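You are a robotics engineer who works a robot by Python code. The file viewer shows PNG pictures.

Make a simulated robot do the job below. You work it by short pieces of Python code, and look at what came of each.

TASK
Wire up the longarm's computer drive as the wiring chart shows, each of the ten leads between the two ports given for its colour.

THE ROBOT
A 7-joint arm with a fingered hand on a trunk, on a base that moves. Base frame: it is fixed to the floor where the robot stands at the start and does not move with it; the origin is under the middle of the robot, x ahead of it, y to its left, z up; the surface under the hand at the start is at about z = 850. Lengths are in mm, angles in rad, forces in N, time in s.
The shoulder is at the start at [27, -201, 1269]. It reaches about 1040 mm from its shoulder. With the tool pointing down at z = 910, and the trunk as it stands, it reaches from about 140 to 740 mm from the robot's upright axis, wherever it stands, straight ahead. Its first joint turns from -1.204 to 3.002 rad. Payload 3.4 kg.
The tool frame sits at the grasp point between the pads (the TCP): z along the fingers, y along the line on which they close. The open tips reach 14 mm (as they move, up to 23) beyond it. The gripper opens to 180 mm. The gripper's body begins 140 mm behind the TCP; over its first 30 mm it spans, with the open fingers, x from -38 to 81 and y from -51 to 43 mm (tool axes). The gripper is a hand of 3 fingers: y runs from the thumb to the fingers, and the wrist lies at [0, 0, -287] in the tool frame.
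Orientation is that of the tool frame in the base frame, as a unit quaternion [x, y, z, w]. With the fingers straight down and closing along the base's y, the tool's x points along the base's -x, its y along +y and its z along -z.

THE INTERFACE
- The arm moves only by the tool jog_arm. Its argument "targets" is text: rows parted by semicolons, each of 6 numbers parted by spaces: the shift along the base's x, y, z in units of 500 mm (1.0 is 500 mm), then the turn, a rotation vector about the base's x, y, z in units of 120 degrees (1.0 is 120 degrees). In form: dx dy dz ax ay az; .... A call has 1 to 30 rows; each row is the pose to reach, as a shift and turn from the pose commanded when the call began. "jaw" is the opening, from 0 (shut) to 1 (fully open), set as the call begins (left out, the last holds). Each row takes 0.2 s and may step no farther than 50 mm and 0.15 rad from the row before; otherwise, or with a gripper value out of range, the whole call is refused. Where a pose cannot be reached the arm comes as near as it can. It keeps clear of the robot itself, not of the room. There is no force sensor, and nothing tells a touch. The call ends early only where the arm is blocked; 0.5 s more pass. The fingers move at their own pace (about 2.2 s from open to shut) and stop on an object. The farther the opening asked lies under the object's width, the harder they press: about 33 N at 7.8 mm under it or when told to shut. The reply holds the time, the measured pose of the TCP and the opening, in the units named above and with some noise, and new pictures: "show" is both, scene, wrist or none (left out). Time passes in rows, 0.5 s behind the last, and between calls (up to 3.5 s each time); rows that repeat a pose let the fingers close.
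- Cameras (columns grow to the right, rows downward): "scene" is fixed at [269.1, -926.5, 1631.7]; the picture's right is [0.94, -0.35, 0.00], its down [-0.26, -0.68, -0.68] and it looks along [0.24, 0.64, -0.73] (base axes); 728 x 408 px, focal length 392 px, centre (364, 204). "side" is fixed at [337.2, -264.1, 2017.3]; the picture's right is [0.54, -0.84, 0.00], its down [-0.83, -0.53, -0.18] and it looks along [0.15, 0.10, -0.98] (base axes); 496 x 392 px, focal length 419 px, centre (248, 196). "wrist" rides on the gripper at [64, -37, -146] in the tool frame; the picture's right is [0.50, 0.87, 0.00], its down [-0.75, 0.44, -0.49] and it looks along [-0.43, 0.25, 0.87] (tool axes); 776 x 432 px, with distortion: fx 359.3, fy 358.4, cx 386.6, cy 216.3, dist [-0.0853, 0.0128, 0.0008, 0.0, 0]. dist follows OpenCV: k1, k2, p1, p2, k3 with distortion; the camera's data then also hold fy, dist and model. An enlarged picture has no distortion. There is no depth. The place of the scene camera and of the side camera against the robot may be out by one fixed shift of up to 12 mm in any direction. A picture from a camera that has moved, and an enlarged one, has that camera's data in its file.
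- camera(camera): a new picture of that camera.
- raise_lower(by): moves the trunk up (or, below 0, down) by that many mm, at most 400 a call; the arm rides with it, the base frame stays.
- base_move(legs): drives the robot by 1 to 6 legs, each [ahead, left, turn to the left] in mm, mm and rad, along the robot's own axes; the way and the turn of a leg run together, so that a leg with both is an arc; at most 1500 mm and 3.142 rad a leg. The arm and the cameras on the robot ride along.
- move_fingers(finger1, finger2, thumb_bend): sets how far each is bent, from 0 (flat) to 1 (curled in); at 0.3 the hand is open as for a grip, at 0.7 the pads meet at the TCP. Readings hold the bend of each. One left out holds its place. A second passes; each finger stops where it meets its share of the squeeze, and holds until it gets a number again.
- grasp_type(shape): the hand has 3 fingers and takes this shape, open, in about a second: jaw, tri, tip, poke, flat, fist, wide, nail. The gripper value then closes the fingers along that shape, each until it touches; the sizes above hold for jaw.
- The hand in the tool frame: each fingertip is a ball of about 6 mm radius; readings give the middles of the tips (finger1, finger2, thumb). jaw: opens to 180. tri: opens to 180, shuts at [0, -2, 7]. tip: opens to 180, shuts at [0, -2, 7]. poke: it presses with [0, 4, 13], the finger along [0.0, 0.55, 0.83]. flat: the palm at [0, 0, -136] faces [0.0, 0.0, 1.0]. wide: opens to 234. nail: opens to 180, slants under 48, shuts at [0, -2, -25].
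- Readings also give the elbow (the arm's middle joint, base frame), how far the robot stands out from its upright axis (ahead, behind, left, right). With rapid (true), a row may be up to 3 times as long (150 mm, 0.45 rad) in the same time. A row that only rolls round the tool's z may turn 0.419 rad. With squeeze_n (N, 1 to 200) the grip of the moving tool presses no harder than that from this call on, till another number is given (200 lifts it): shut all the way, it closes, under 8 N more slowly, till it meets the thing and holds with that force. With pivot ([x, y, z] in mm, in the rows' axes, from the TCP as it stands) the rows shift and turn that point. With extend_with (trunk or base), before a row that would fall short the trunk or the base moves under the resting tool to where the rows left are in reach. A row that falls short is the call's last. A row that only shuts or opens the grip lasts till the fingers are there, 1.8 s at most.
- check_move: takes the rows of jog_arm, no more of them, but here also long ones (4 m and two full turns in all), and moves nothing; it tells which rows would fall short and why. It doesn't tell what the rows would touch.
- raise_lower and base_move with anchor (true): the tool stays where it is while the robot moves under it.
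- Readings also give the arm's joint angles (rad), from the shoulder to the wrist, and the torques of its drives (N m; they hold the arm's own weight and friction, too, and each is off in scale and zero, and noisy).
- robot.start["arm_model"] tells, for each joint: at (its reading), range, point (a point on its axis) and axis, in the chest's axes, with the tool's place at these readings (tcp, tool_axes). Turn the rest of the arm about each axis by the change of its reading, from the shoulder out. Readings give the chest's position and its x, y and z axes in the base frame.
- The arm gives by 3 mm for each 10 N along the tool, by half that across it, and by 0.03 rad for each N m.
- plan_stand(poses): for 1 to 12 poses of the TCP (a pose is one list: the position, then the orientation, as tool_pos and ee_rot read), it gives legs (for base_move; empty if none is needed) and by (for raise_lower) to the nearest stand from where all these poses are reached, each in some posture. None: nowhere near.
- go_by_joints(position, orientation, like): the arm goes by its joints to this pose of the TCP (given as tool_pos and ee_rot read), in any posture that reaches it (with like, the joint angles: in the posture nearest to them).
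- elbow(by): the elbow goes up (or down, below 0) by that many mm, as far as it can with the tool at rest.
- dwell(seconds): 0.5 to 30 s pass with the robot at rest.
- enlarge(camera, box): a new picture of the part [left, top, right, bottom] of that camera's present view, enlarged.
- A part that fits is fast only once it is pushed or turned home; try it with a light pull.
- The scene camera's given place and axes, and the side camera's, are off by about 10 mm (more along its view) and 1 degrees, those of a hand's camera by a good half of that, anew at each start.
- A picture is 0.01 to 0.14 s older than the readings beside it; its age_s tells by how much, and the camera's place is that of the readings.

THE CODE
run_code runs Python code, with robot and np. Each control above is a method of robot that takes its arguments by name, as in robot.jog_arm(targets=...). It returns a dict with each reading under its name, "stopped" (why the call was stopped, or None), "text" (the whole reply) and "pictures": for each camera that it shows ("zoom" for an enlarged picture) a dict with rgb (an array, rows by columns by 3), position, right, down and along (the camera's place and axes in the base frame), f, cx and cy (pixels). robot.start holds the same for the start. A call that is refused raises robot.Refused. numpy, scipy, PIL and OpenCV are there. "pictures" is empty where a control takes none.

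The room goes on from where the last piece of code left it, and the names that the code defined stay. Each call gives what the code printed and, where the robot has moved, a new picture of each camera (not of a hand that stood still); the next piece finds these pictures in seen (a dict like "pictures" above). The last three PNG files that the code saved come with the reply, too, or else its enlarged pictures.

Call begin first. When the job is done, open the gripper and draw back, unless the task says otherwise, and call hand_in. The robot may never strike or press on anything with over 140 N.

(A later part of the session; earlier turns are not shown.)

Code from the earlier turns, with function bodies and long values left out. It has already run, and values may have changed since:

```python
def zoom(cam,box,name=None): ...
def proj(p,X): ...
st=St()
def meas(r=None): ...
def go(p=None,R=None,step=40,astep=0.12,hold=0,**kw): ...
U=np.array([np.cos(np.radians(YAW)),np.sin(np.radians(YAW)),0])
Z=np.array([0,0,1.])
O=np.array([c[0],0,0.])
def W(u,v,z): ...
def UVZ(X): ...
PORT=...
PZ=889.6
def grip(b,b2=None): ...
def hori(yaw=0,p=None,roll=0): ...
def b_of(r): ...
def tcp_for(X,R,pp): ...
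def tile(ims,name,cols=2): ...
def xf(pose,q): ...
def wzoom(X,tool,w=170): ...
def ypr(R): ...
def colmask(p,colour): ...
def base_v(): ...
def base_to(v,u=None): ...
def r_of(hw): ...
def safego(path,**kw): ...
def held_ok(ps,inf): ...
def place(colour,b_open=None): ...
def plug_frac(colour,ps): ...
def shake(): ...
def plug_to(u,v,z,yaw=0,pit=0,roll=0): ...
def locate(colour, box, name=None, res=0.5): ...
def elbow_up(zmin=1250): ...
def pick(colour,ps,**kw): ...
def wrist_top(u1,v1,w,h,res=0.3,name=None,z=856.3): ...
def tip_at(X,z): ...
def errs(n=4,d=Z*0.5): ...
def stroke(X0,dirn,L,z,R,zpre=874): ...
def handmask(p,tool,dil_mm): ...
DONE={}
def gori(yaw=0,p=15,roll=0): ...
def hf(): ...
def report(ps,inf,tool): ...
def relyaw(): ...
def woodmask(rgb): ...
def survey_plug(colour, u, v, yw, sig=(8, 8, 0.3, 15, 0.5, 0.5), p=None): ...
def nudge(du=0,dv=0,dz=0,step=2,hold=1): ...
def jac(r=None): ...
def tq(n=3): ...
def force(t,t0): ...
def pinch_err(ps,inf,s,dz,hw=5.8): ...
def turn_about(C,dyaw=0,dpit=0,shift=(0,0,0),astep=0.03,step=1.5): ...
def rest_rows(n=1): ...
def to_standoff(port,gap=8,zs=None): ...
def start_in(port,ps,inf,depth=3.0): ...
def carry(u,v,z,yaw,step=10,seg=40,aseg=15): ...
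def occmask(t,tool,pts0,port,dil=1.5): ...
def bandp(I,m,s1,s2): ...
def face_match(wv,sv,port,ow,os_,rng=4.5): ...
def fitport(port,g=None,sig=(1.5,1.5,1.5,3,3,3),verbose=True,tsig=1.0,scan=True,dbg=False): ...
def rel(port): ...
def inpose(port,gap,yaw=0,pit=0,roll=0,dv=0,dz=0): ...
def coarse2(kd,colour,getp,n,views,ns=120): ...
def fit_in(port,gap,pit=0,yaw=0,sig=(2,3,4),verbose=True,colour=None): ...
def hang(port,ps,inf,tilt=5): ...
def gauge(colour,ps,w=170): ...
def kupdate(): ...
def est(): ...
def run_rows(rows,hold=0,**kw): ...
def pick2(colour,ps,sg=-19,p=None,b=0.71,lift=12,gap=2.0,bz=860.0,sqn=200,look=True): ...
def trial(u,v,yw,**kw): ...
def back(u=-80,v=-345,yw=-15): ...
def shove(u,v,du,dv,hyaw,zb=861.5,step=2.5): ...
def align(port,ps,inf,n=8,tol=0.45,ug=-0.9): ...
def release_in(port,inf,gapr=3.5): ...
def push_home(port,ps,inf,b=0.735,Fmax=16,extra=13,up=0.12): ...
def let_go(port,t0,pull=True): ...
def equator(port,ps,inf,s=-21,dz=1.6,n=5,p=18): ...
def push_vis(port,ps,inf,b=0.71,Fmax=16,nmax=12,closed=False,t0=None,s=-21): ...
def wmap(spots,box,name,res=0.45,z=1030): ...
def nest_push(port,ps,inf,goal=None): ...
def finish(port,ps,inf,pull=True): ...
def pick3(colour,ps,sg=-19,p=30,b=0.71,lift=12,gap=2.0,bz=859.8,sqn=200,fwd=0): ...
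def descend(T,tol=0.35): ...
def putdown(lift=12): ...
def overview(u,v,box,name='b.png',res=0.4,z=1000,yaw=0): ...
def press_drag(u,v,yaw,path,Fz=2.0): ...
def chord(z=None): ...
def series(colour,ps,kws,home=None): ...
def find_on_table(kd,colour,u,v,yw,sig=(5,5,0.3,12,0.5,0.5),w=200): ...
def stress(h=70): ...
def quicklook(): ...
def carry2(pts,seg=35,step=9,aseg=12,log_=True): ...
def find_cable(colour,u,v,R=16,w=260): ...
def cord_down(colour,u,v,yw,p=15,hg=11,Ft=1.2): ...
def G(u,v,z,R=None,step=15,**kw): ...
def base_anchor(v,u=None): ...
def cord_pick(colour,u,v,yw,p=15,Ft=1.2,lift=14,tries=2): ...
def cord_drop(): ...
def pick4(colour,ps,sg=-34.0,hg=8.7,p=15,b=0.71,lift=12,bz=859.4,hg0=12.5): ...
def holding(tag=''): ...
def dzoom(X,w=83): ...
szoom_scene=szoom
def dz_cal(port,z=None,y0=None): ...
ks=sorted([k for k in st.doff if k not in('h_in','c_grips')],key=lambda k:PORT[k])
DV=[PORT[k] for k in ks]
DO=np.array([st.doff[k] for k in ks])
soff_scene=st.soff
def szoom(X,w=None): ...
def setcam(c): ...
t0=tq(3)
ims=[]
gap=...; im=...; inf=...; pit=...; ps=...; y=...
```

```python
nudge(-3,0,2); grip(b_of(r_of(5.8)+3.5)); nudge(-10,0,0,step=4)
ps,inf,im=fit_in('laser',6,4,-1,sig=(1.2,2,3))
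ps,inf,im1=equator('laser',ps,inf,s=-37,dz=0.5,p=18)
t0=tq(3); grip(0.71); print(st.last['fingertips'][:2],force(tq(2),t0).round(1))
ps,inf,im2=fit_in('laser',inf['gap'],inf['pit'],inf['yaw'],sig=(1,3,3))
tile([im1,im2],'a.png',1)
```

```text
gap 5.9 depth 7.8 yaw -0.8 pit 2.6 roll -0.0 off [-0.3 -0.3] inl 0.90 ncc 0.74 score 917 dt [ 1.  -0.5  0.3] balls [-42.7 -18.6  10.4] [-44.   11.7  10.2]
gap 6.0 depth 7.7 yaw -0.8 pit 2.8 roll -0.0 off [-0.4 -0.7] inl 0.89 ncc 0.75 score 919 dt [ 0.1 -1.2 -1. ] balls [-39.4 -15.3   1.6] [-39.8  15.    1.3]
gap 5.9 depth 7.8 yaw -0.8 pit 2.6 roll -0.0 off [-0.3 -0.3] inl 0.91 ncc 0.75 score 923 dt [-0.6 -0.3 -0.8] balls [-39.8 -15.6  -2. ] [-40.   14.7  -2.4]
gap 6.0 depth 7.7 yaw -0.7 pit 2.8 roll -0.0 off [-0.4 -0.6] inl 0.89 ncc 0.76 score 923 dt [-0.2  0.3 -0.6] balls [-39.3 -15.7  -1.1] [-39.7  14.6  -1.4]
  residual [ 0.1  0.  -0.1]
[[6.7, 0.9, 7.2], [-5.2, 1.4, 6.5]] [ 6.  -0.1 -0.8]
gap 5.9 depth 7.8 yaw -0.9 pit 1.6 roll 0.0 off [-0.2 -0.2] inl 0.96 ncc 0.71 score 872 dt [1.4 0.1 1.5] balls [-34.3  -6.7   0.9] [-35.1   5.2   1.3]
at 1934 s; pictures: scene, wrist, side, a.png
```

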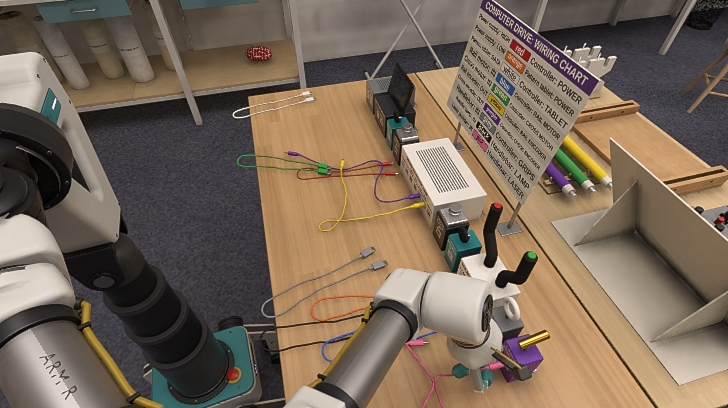

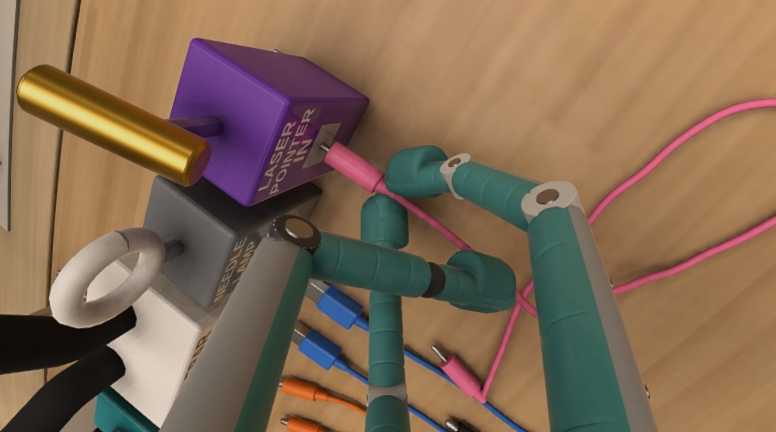

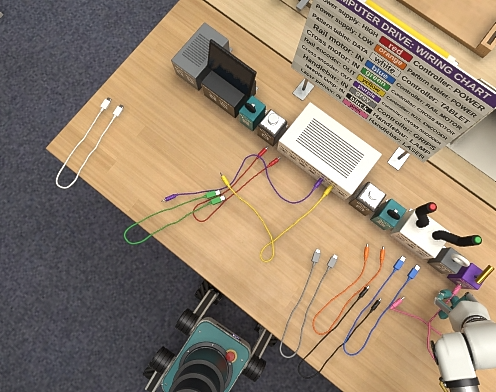

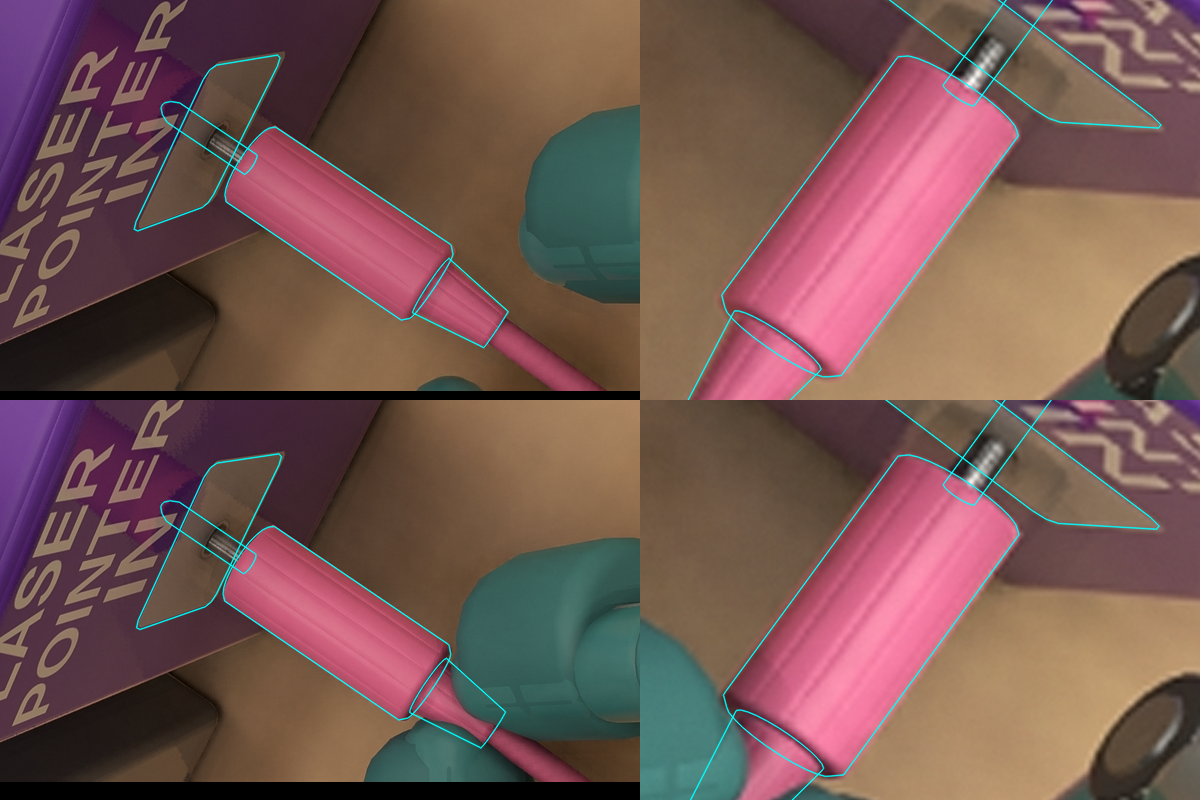

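```python
def push_tail(port,ps,inf,t0,Fmax=17,nmax=12):
    C=W(0,PORT[port],PZ); ims=[]; home=0
    for k in range(nmax):
        g0=inf['gap']; y,p_=inf['yaw'],inf['pit']; L=g0+30; big=max(abs(y),abs(p_))>2.5 and g0>0.5
        du=1.2 if big else 2.5; bz=np.mean([q[2] for q in inf['balls']]); by=np.mean([q[1] for q in inf['balls']])
        if g0>0.5: nudge(du,np.clip(L*np.radians(y)*0.7,-1.5,1.5),np.clip(L*np.radians(p_)*0.4,-1,1),step=1.5)
        else: nudge(2.0,0,0,step=1)
        F=force(tq(2),t0); f=st.last['fingertips'][:2]
        ps,inf,im=fit_in(port,max(0.2,g0-0.8),0.5*p_,0.5*y,sig=(1.5,2,2)); ims.append(im); print('     F',F.round(1),f)
        sb=np.max([q[0] for q in inf['balls']])
        if inf['gap']<0.45: home+=1
        if home>=2 or F[0]>Fmax or sb>-27: break
    return ps,inf,ims
ps,inf,ims=push_tail('laser',ps,inf,t0)
tile(ims[-2:],'a.png',1)
```

```text
gap 5.1 depth 8.6 yaw 0.3 pit 1.3 roll 0.0 off [-0.5 -0.5] inl 0.98 ncc 0.73 score 858 dt [-0.1 -1.4 -0.5] balls [-35.   -6.8   0.3] [-34.1   5.2   1.6]
     F [ 8.8  0.  -0.4] [[6.8, 2.5, 7.5], [-5.2, 1.4, 6.5]]
gap 4.6 depth 9.1 yaw 0.3 pit 1.3 roll 0.0 off [-0.5 -0.4] inl 0.97 ncc 0.72 score 858 dt [ 0.9 -1.  -0.7] balls [-34.3  -6.9   0.7] [-33.7   5.1   0.4]
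     F [10.7 -0.2 -0.2] [[6.8, 2.5, 7.5], [-5.2, 2.2, 7.9]]
gap 3.9 depth 9.8 yaw -0.9 pit 1.3 roll -0.0 off [-0.3 -0.3] inl 0.96 ncc 0.69 score 857 dt [ 1.2  0.4 -0.8] balls [-34.9  -7.9   2.3] [-34.1   5.4   2.6]
     F [12.5  0.2 -0.3] [[7.5, 4.6, 6.6], [-5.8, 3.7, 6.5]]
gap -0.1 depth 13.8 yaw -0.1 pit 1.3 roll 0.0 off [-0.4 -0.6] inl 0.97 ncc 0.67 score 844 dt [ 1.  -0.3 -0.2] balls [-35.1  -7.7   1.7] [-34.2   5.6   2. ]
     F [10.7  0.  -0.1] [[7.5, 4.6, 6.6], [-5.8, 3.7, 6.5]]
gap -0.1 depth 13.8 yaw -0.2 pit 1.4 roll 0.0 off [-0.4 -0.6] inl 0.97 ncc 0.64 score 856 dt [ 1.2 -0.5 -0.1] balls [-34.5  -7.4   1.1] [-33.5   5.9   1.5]
     F [13.5  0.5 -2.4] [[7.5, 4.6, 6.6], [-5.8, 3.7, 6.5]]
at 1941 s; pictures: scene, wrist, side, a.png
```

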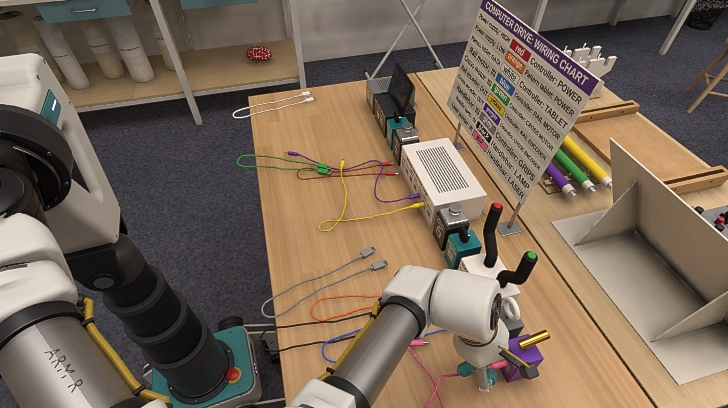

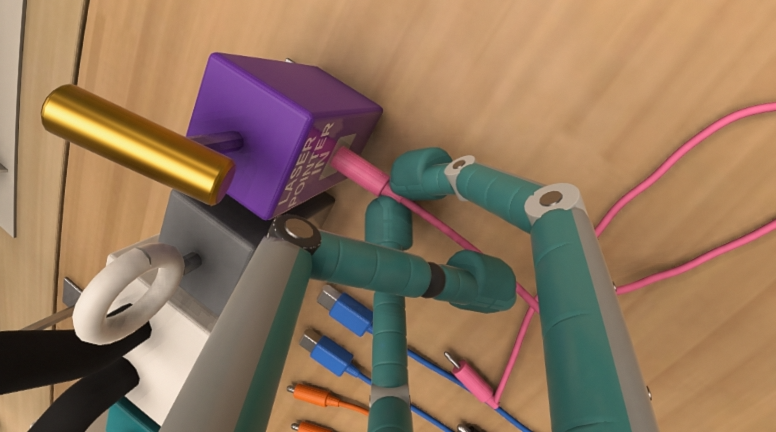

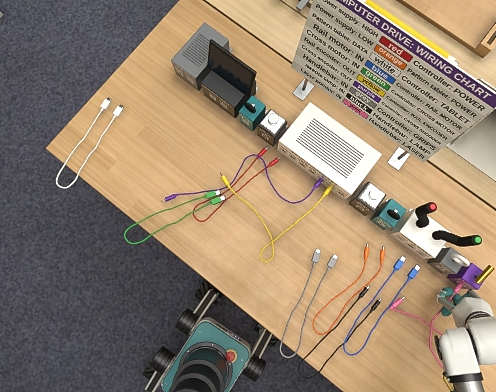

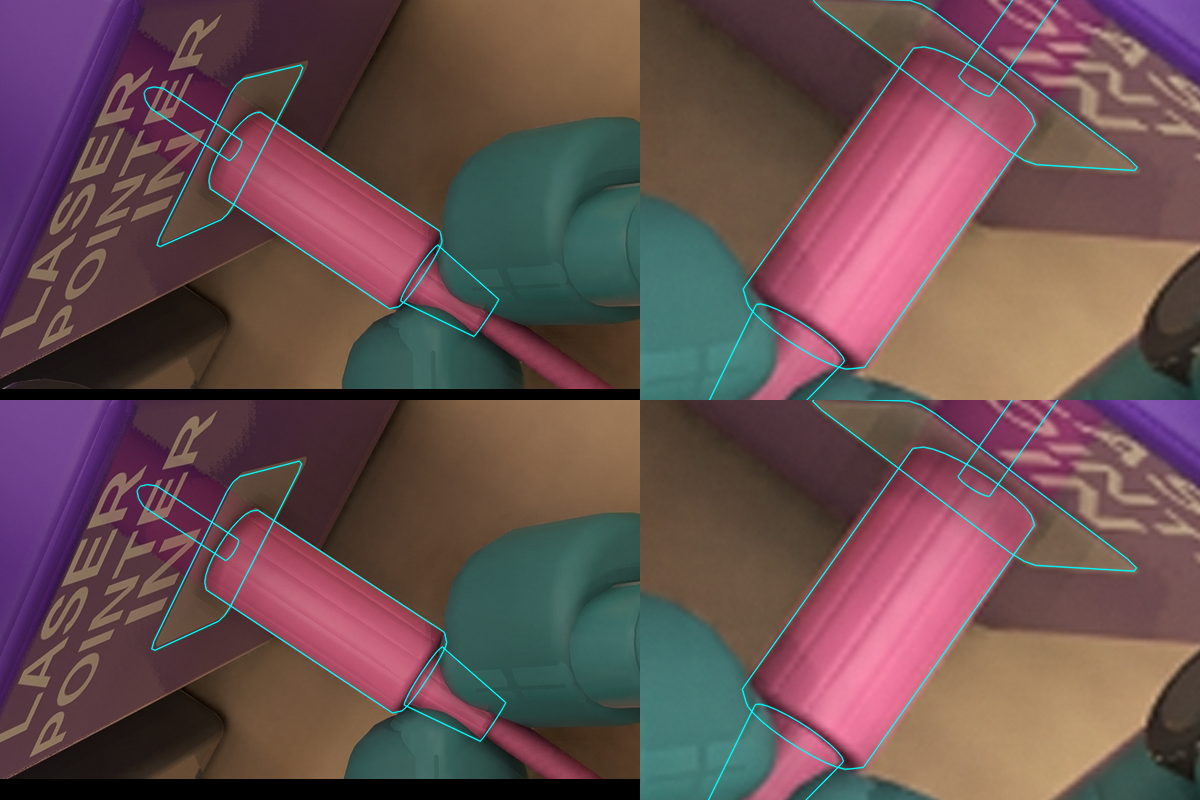

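```python
ps,inf,im=let_go('laser',t0); DONE['laser']='pink'
tile([im],'a.png',1)
go(st.p+Z*40-U*30,step=15)
overview(-130,-600,(20,-400,-420,-800),yaw=0)
```

```text
pull [-3.2  0.4  1.3]
gap -0.0 depth 13.7 yaw -0.3 pit -0.2 roll -0.0 off [-0.4 -0.5] inl 0.92 ncc 0.75 score 954 dt [ 1.2 -0.2  0.4] balls [-66.2 -15.4  22.8] [-64.5  16.   23.8]
at 1955 s; pictures: scene, wrist, side, a.png, b.png
```

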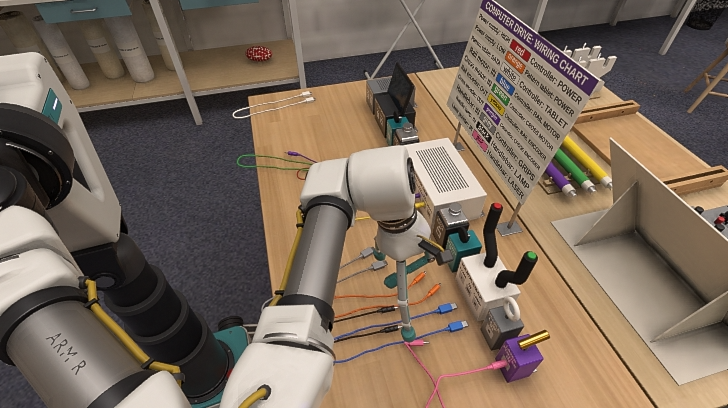

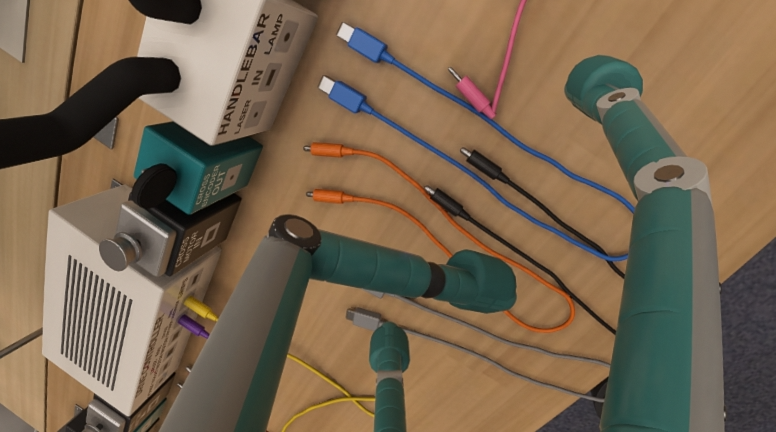

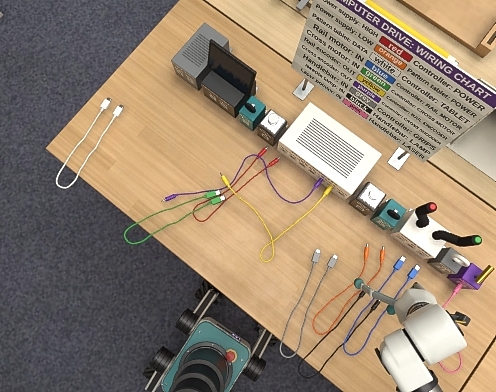

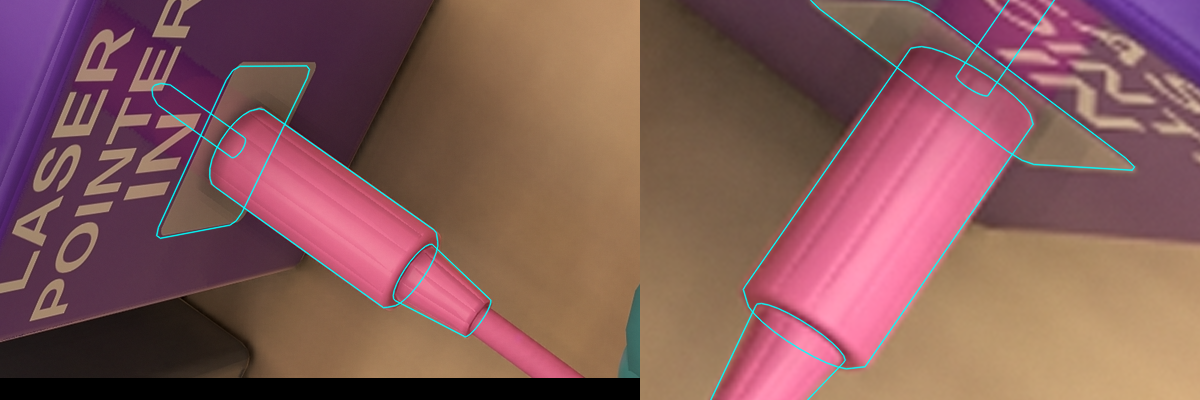

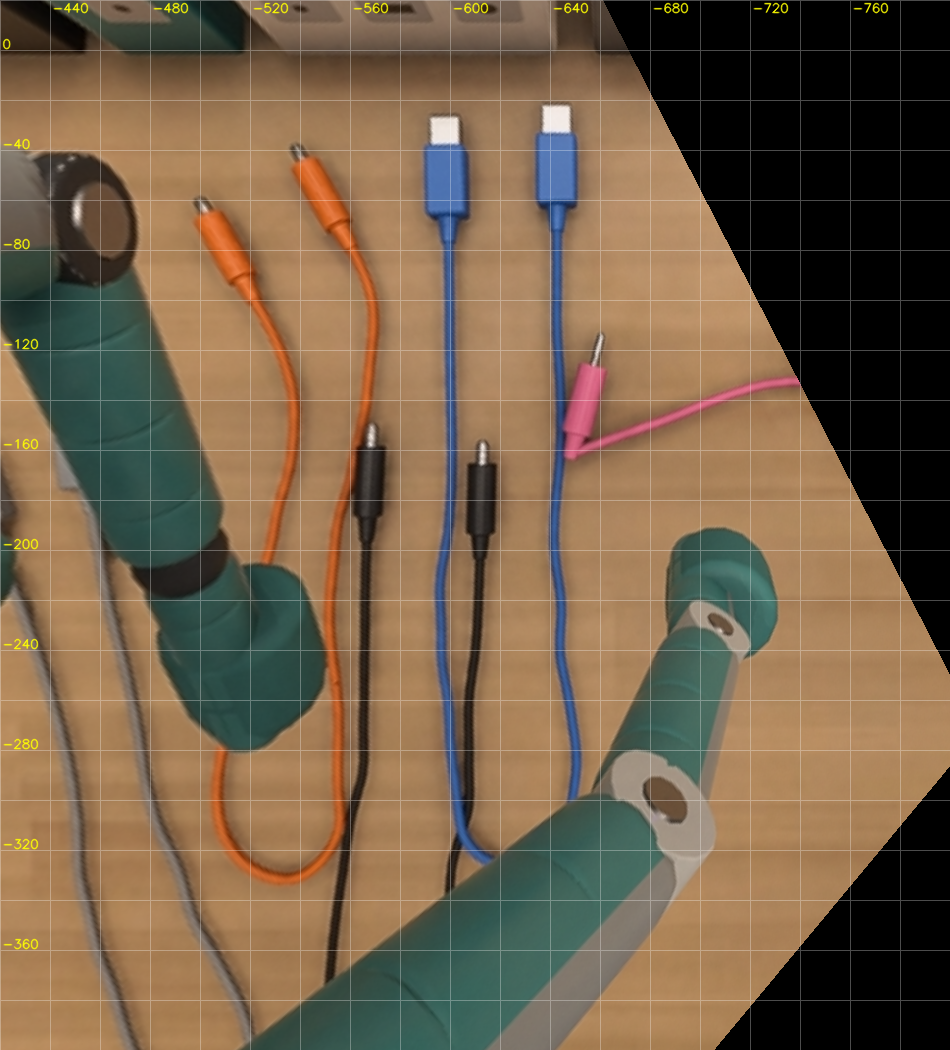

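```python
def cord_held(colour):
    tool=meas(); X=tool[0]+tool[1].apply(np.mean(st.last['fingertips'][:2],0)+[0,0,6]); w=wzoom(X,tool,170); m=colmask(w,colour); o=[]
    for s in (-13,-10):
        Q=np.array([X+tool[1].apply([a,s,b]) for a in np.arange(-2.5,2.6,0.5) for b in (-2,0,2)]); uv=proj(w,Q).astype(int); o.append(m[uv[:,1],uv[:,0]].mean())
    st.dbg.append(w); return max(o)
def cord_pick(colour,u,v,yw,p=15,Ft=1.2,lift=25,tries=2):
    for k in range(tries):
        c,y2,im,t0=cord_down(colour,u,v,yw,p=p,Ft=Ft+0.8*k); z1=zoom('wrist',[310,140,480,235])
        grip(0.71); f0=st.last['fingertips'][:2]; go(st.p+Z*lift,step=15,hold=1); f=st.last['fingertips'][:2]
        st.dbg=[im,z1]; h=cord_held(colour); print('cord closed',f0,'lifted',f,'held %.2f'%h)
        if h>0.3: return True
        u,v,yw=c[0],c[1],y2
    return False
setcam('scene')
base_to(-300,u=-770); st.kb=None
G(-250,-520,990,hori(-60,15),step=30)
ok=cord_pick('orange',-331,-533,-90); print(ok,st.last['joint angles'])
tile(st.dbg,'a.png',2)
```

```text
base None [-110.6, -225.5, -0.006] (array([-768.89, -303.35]), -0.006) tool [-198.5  -530.63  999.7 ]
[-252. -501.  995.] elbow [159.1, -719.0, 1268.3] j [ 1.42  0.96 -1.53  2.24  1.27 -1.77 -0.73] [[83.6, 48.4, 7.6], [-83.6, 47.4, 6.9]] None
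cable at [-331.7 -533.1] yaw -88 width 4.6
down: ball z 860.5 [ 0.5 -0.2 -1.4] err [1.7 0.2]
cord closed [[5.2, 2.2, 5.5], [-4.6, 2.1, 6.1]] lifted [[5.2, 2.2, 5.5], [-4.6, 2.1, 6.1]] held 0.85
True [1.23, 1.009, -1.625, 2.318, 1.15, -1.707, -0.178]
at 1974 s; pictures: scene, wrist, side, a.png
```

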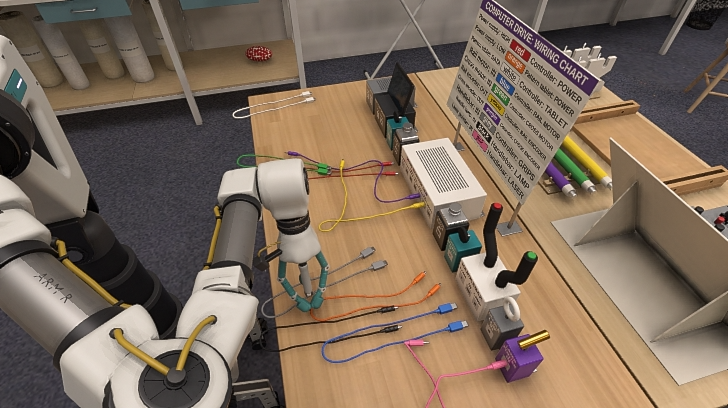

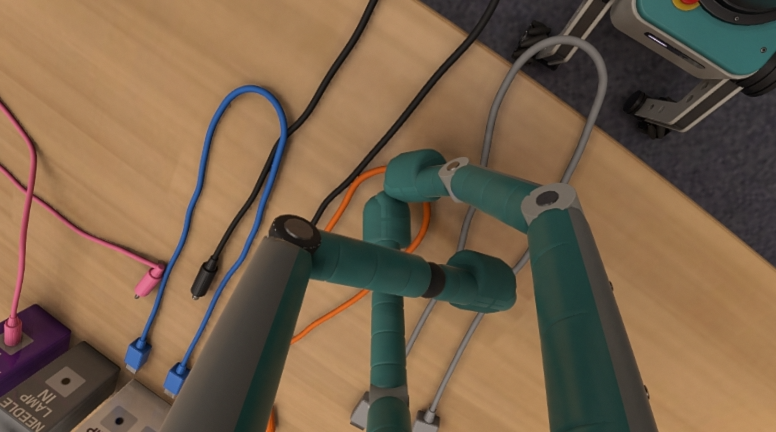

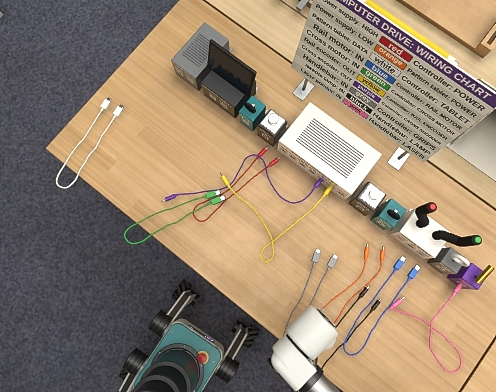

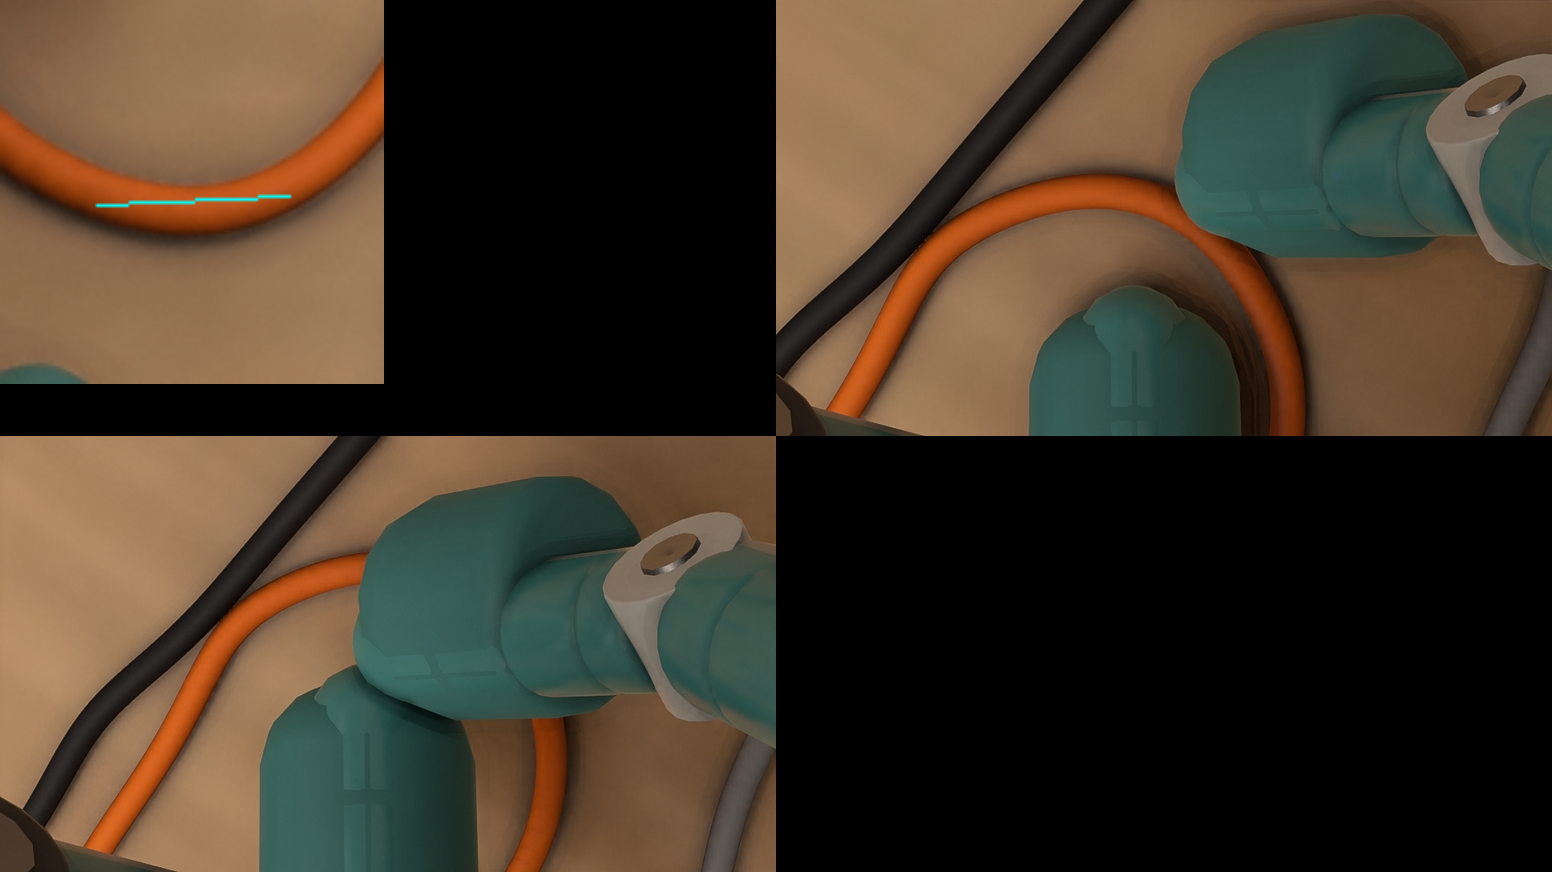

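```python
def cord_down(colour,u,v,yw,p=15,hg=13,Ft=1.2):
    R=hori(yw,p); pp=np.array([0,3.5,7.0]); grip(b_of(30))
    tp=lambda a,b,z,R: tcp_for(W(a,b,z),R,pp); t=tp(u,v,885,R); zt=max(st.p[2],925) if np.linalg.norm((t-st.p)[:2])>25 else max(st.p[2],t[2])
    safego([(st.p*[1,1,0]+Z*zt,st.R),(t*[1,1,0]+Z*zt,R),(t,R)]); go(st.p+tp(u,v,877,R)-est(),step=4,hold=1)
    c,y2,im=find_cable(colour,u,v); y2=y2+180*round((yw-y2)/180); c=c+UVZ((est()-meas()[0])+O)[:2]; R=hori(y2,p)
    go(st.p+tp(*c,872,R)-est(),R,step=4); grip(b_of(hg/0.866))
    for z in (867,864,862): go(st.p+tp(*c,z,R)-est(),step=3)
    t0=tq(3)
    for k in range(10):
        e=tp(*c,860,R)-est(); go(st.p+e*[.4,.4,0]-Z*(1.2 if k<2 else 0.7),step=2); F=force(tq(2),t0); bz=(est()+R.apply(pp))[2]
        if F[2]<-Ft and bz<859.4 or F[2]<-4: break
    print('down: ball z %.1f'%bz,F.round(1),'err',UVZ(est()-tp(*c,860,R)+O)[:2].round(1))
    return c,y2,im,t0
def cord_pick(colour,u,v,yw,p=15,Ft=1.2,lift=25,tries=2):
    for k in range(tries):
        c,y2,im,t0=cord_down(colour,u,v,yw,p=p,Ft=Ft+0.8*k); z1=zoom('wrist',[310,140,480,235])
        grip(0.71); f0=st.last['fingertips'][:2]; go(st.p+Z*lift,step=15,hold=1); f=st.last['fingertips'][:2]
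        st.dbg=[im,z1]; h=cord_held(colour); go(st.p+Z*25,step=15,hold=1); h2=cord_held(colour); print('cord closed',f0,'lifted',f,'held %.2f %.2f'%(h,h2))
        if min(h,h2)>0.3: return True
        u,v,yw=c[0],c[1],y2
    return False
ok=cord_pick('orange',-331,-533,-90); print(ok,st.last['joint angles'])
tile(st.dbg,'a.png',2)
```

```text
cable at [-333.  -533.2] yaw -85 width 4.6
down: ball z 859.7 [ 0.5 -1.  -5.5] err [0.4 1.5]
cord closed [[7.0, 2.0, 6.8], [-1.5, -0.2, 6.2]] lifted [[7.0, 2.0, 6.8], [-0.9, -1.0, 6.3]] held 0.33 0.45
True [1.248, 1.031, -1.588, 2.356, 1.176, -1.738, -0.218]
at 1990 s; pictures: scene, wrist, side, a.png
```

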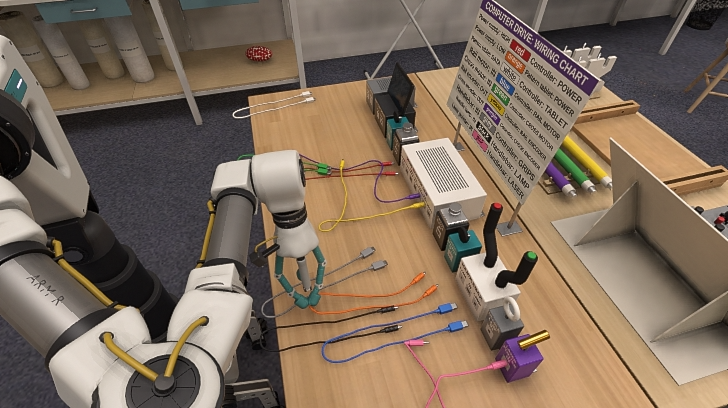

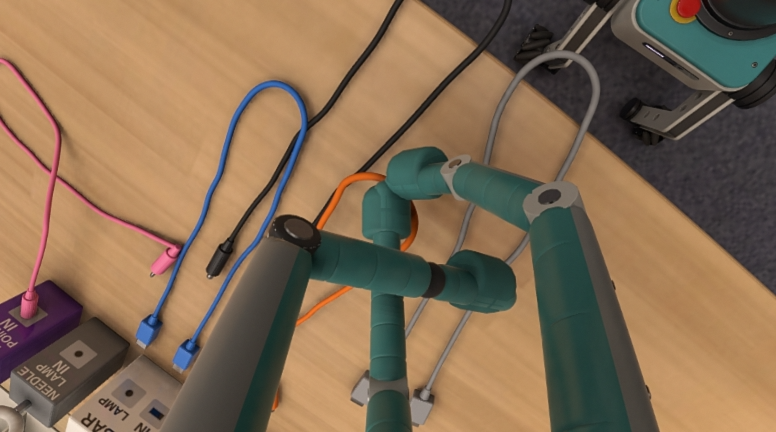

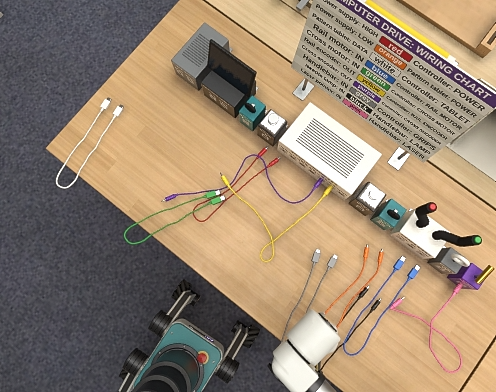

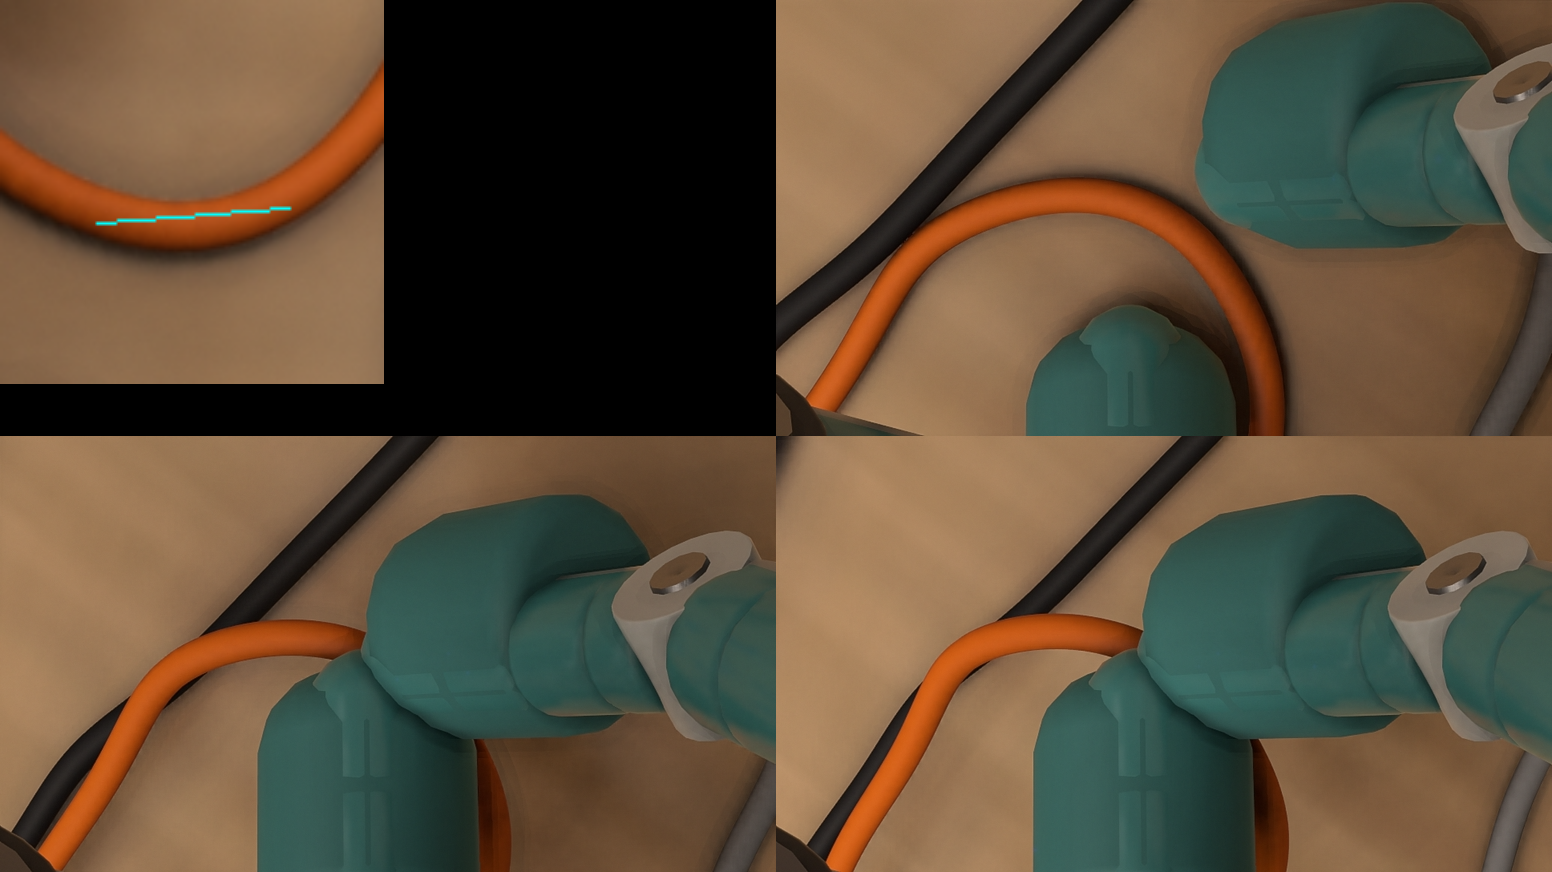

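```python
G(-270,-528,1010,step=15); print(cord_held('orange'))
G(-170,-528,1120,step=15); print(cord_held('orange'))
G(-170,-515,1225,step=15); print(cord_held('orange'))
```

```text
[-271. -524. 1011.] elbow [161.6, -724.8, 1287.5] j [ 1.52  0.95 -1.55  2.23  1.44 -1.83 -0.29] [[5.9, 4.4, 7.3], [0.6, -3.1, 4.7]] None
0.7878787878787878
[-169. -524. 1122.] elbow [200.0, -678.5, 1380.9] j [ 1.85  0.79 -1.7   1.84  1.64 -1.82 -0.54] [[5.9, 4.4, 7.3], [0.6, -3.1, 4.7]] None
0.6060606060606061
[-169. -510. 1225.] elbow [184.5, -650.3, 1479.6] j [ 2.18  0.68 -1.89  1.71  1.88 -1.8  -0.61] [[5.9, 4.4, 7.3], [0.6, -3.1, 4.7]] None
0.0
at 1997 s; pictures: scene, wrist, side, 3302_zoom.png, 3305_zoom.png, 3308_zoom.png
```

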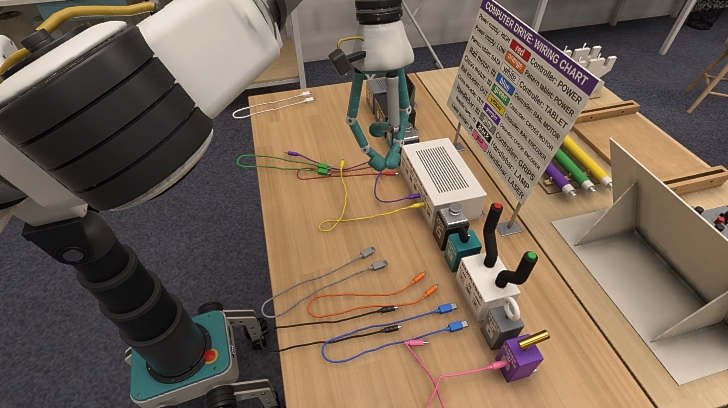

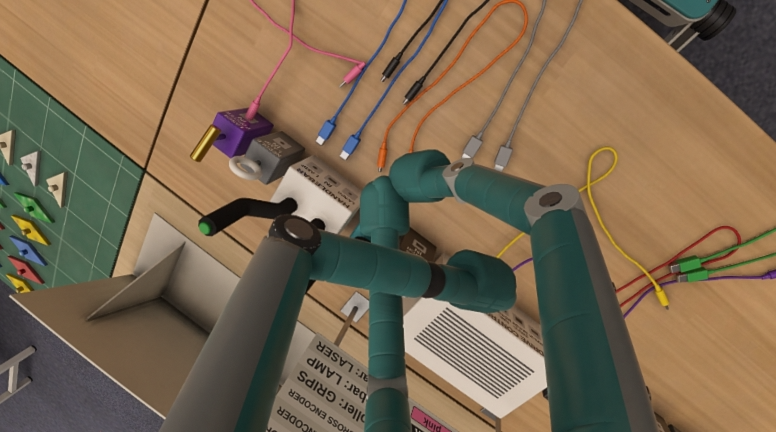

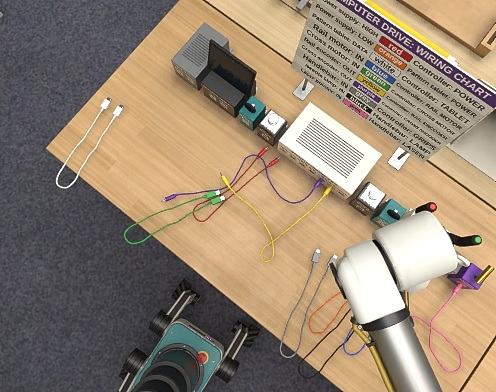

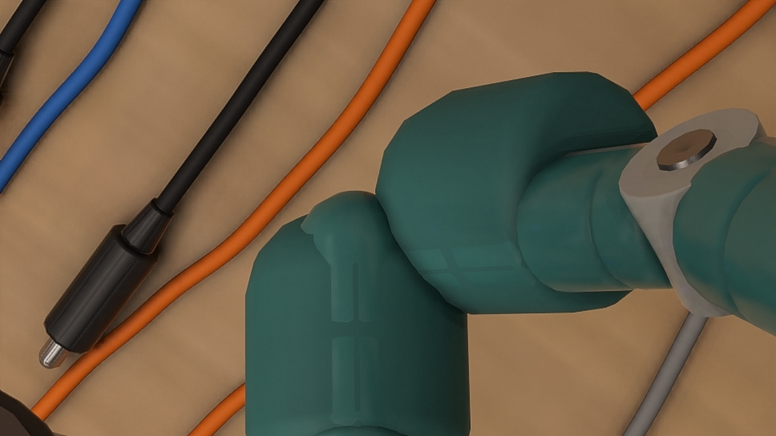

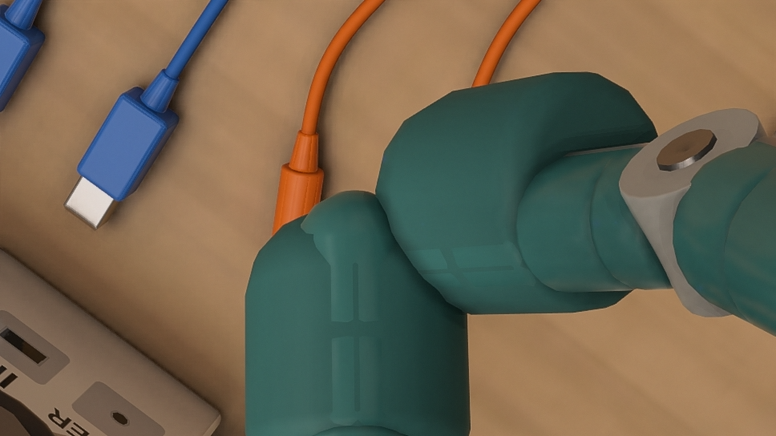

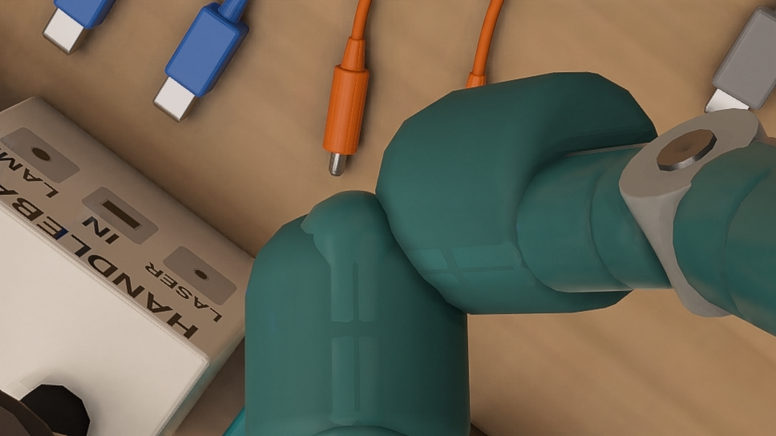

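```python
grip(b_of(30)); G(-150,-510,1010,hori(-20,15),step=35); G(-130,-510,960,hori(25,15),step=30); elbow_up(1280)
ps,top=survey_plug('orange',-70,-506,29,p=15)
q=UVZ(xf(ps,[-48,0,0])); print(q)
ok=cord_pick('orange',q[0],q[1],25,Ft=0.8,tries=1); print(ok,st.last['joint angles'])
tile(st.dbg,'a.png',2)
```

```text
[-149. -506. 1010.] elbow [170.9, -708.2, 1372.0] j [ 1.88  0.89 -2.04  2.04  1.36 -1.3  -1.53] [[27.2, 15.2, 7.2], [-27.0, 15.6, 8.2]] None
[-130. -506.  962.] elbow [154.3, -730.1, 1348.1] j [ 1.78  0.96 -2.04  1.95  1.37 -1.04 -2.44] [[27.2, 15.2, 7.2], [-27.0, 15.6, 8.2]] None
orange at [ -69.4 -505.3  855.7] yaw 26.4 inl 0.75 score 233
  blocked area left/right mm2 [0.0, 0.0]
[-112.38 -526.62  855.69]
cable at [-113.1 -525.1] yaw 24 width 4.1
down: ball z 858.1 [-0.3  0.  -3.7] err [-0.9  0.6]
cord closed [[6.0, -1.2, 7.1], [-4.5, 2.3, 6.1]] lifted [[-0.1, -1.8, 7.9], [-9.6, 0.5, 7.3]] held 0.73 1.00
True [1.702, 0.935, -2.068, 1.841, 1.354, -0.953, -2.489]
at 2022 s; pictures: scene, wrist, side, a.png
```

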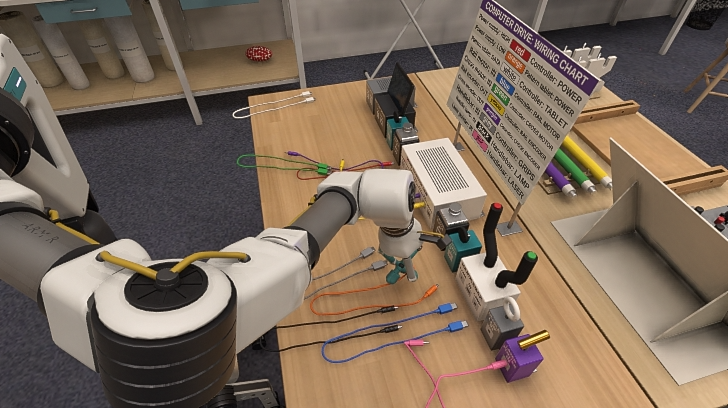

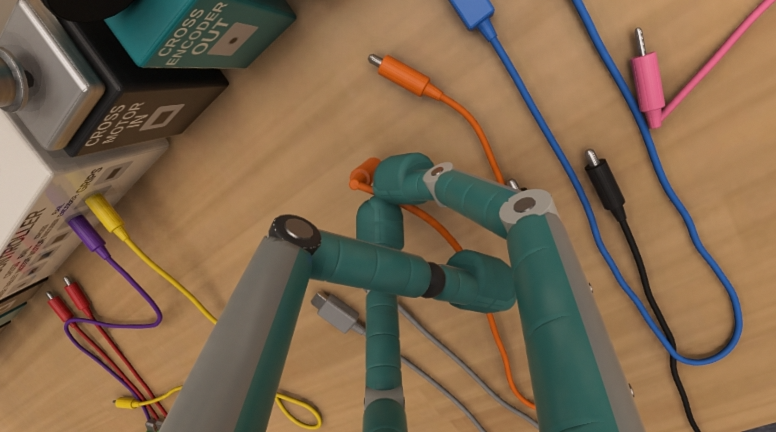

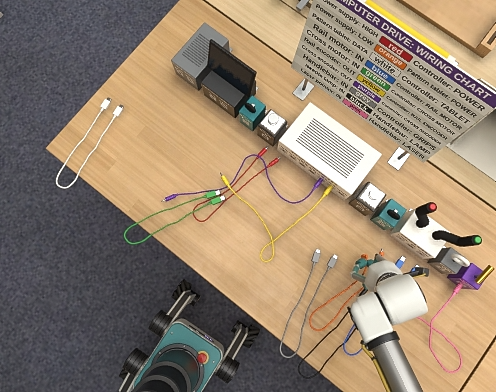

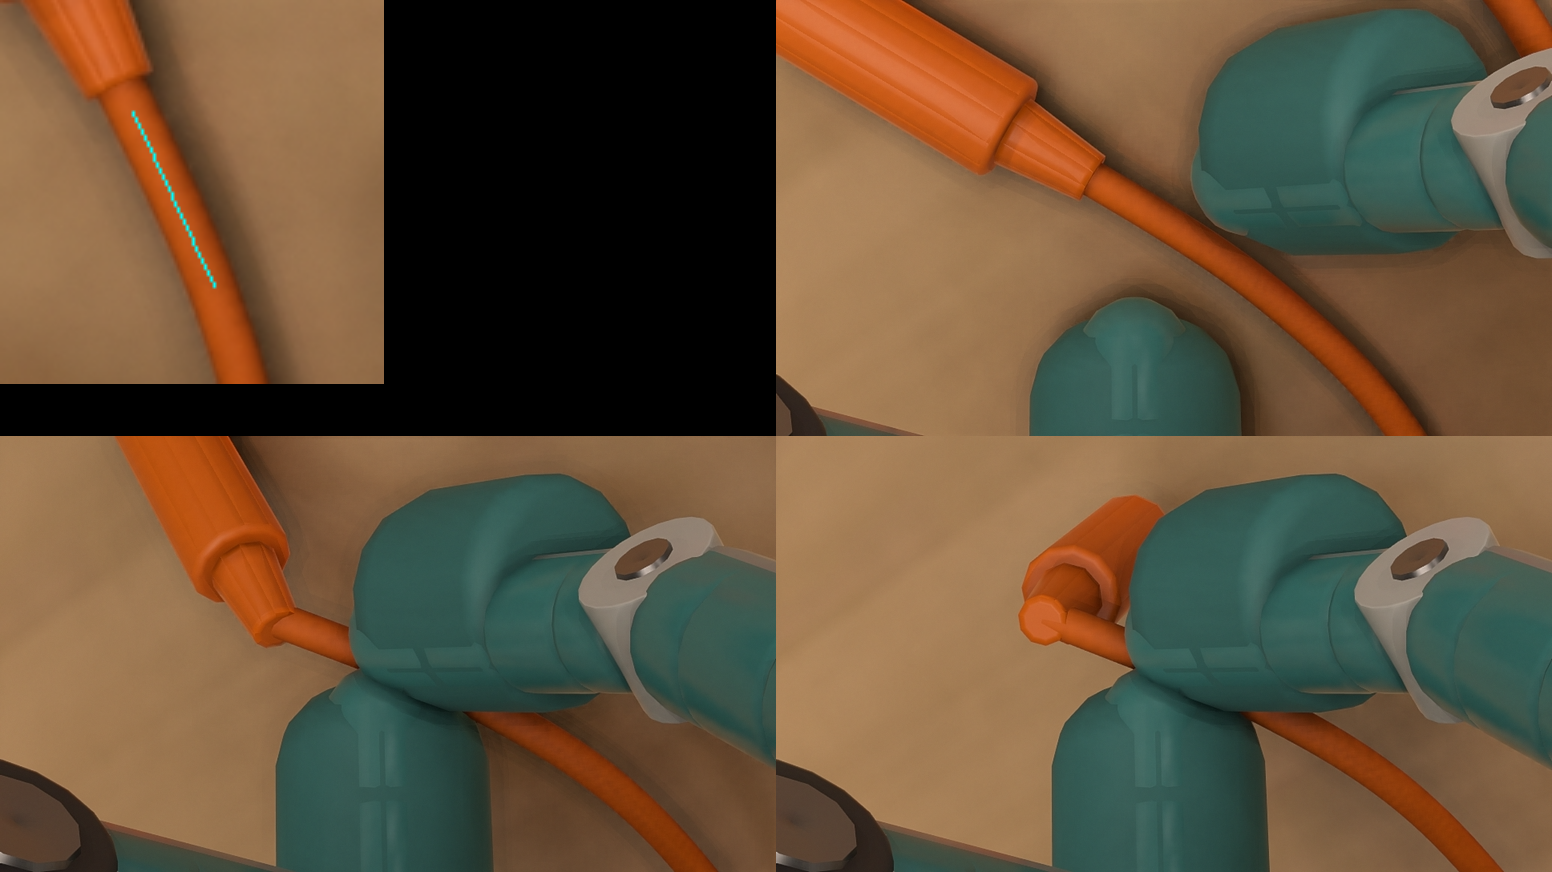

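```python
print(UVZ(meas()[0]))
G(-95,-500,912,hori(10,15),step=8); G(-135,-503,880,step=8); G(-145,-505,870,step=6); cord_drop()
overview(-120,-500,(0,-250,-380,-640))
```

```text
[-111.99 -522.4   916.3 ]
[ -96. -496.  912.] elbow [186.5, -697.1, 1320.7] j [ 1.67  0.85 -2.05  1.81  1.28 -1.   -2.14] [[-0.1, -1.8, 7.9], [-9.6, 0.5, 7.3]] None
[-134. -498.  881.] elbow [175.8, -713.2, 1310.3] j [ 1.67  0.9  -2.12  1.93  1.17 -0.97 -2.03] [[-0.1, -1.8, 7.9], [-9.6, 0.5, 7.3]] None
[-146. -500.  872.] elbow [169.1, -715.9, 1307.6] j [ 1.66  0.91 -2.13  1.95  1.13 -0.96 -2.  ] [[-0.1, -1.8, 7.9], [-9.6, 0.5, 7.3]] None
at 2035 s; pictures: scene, wrist, side, b.png
```

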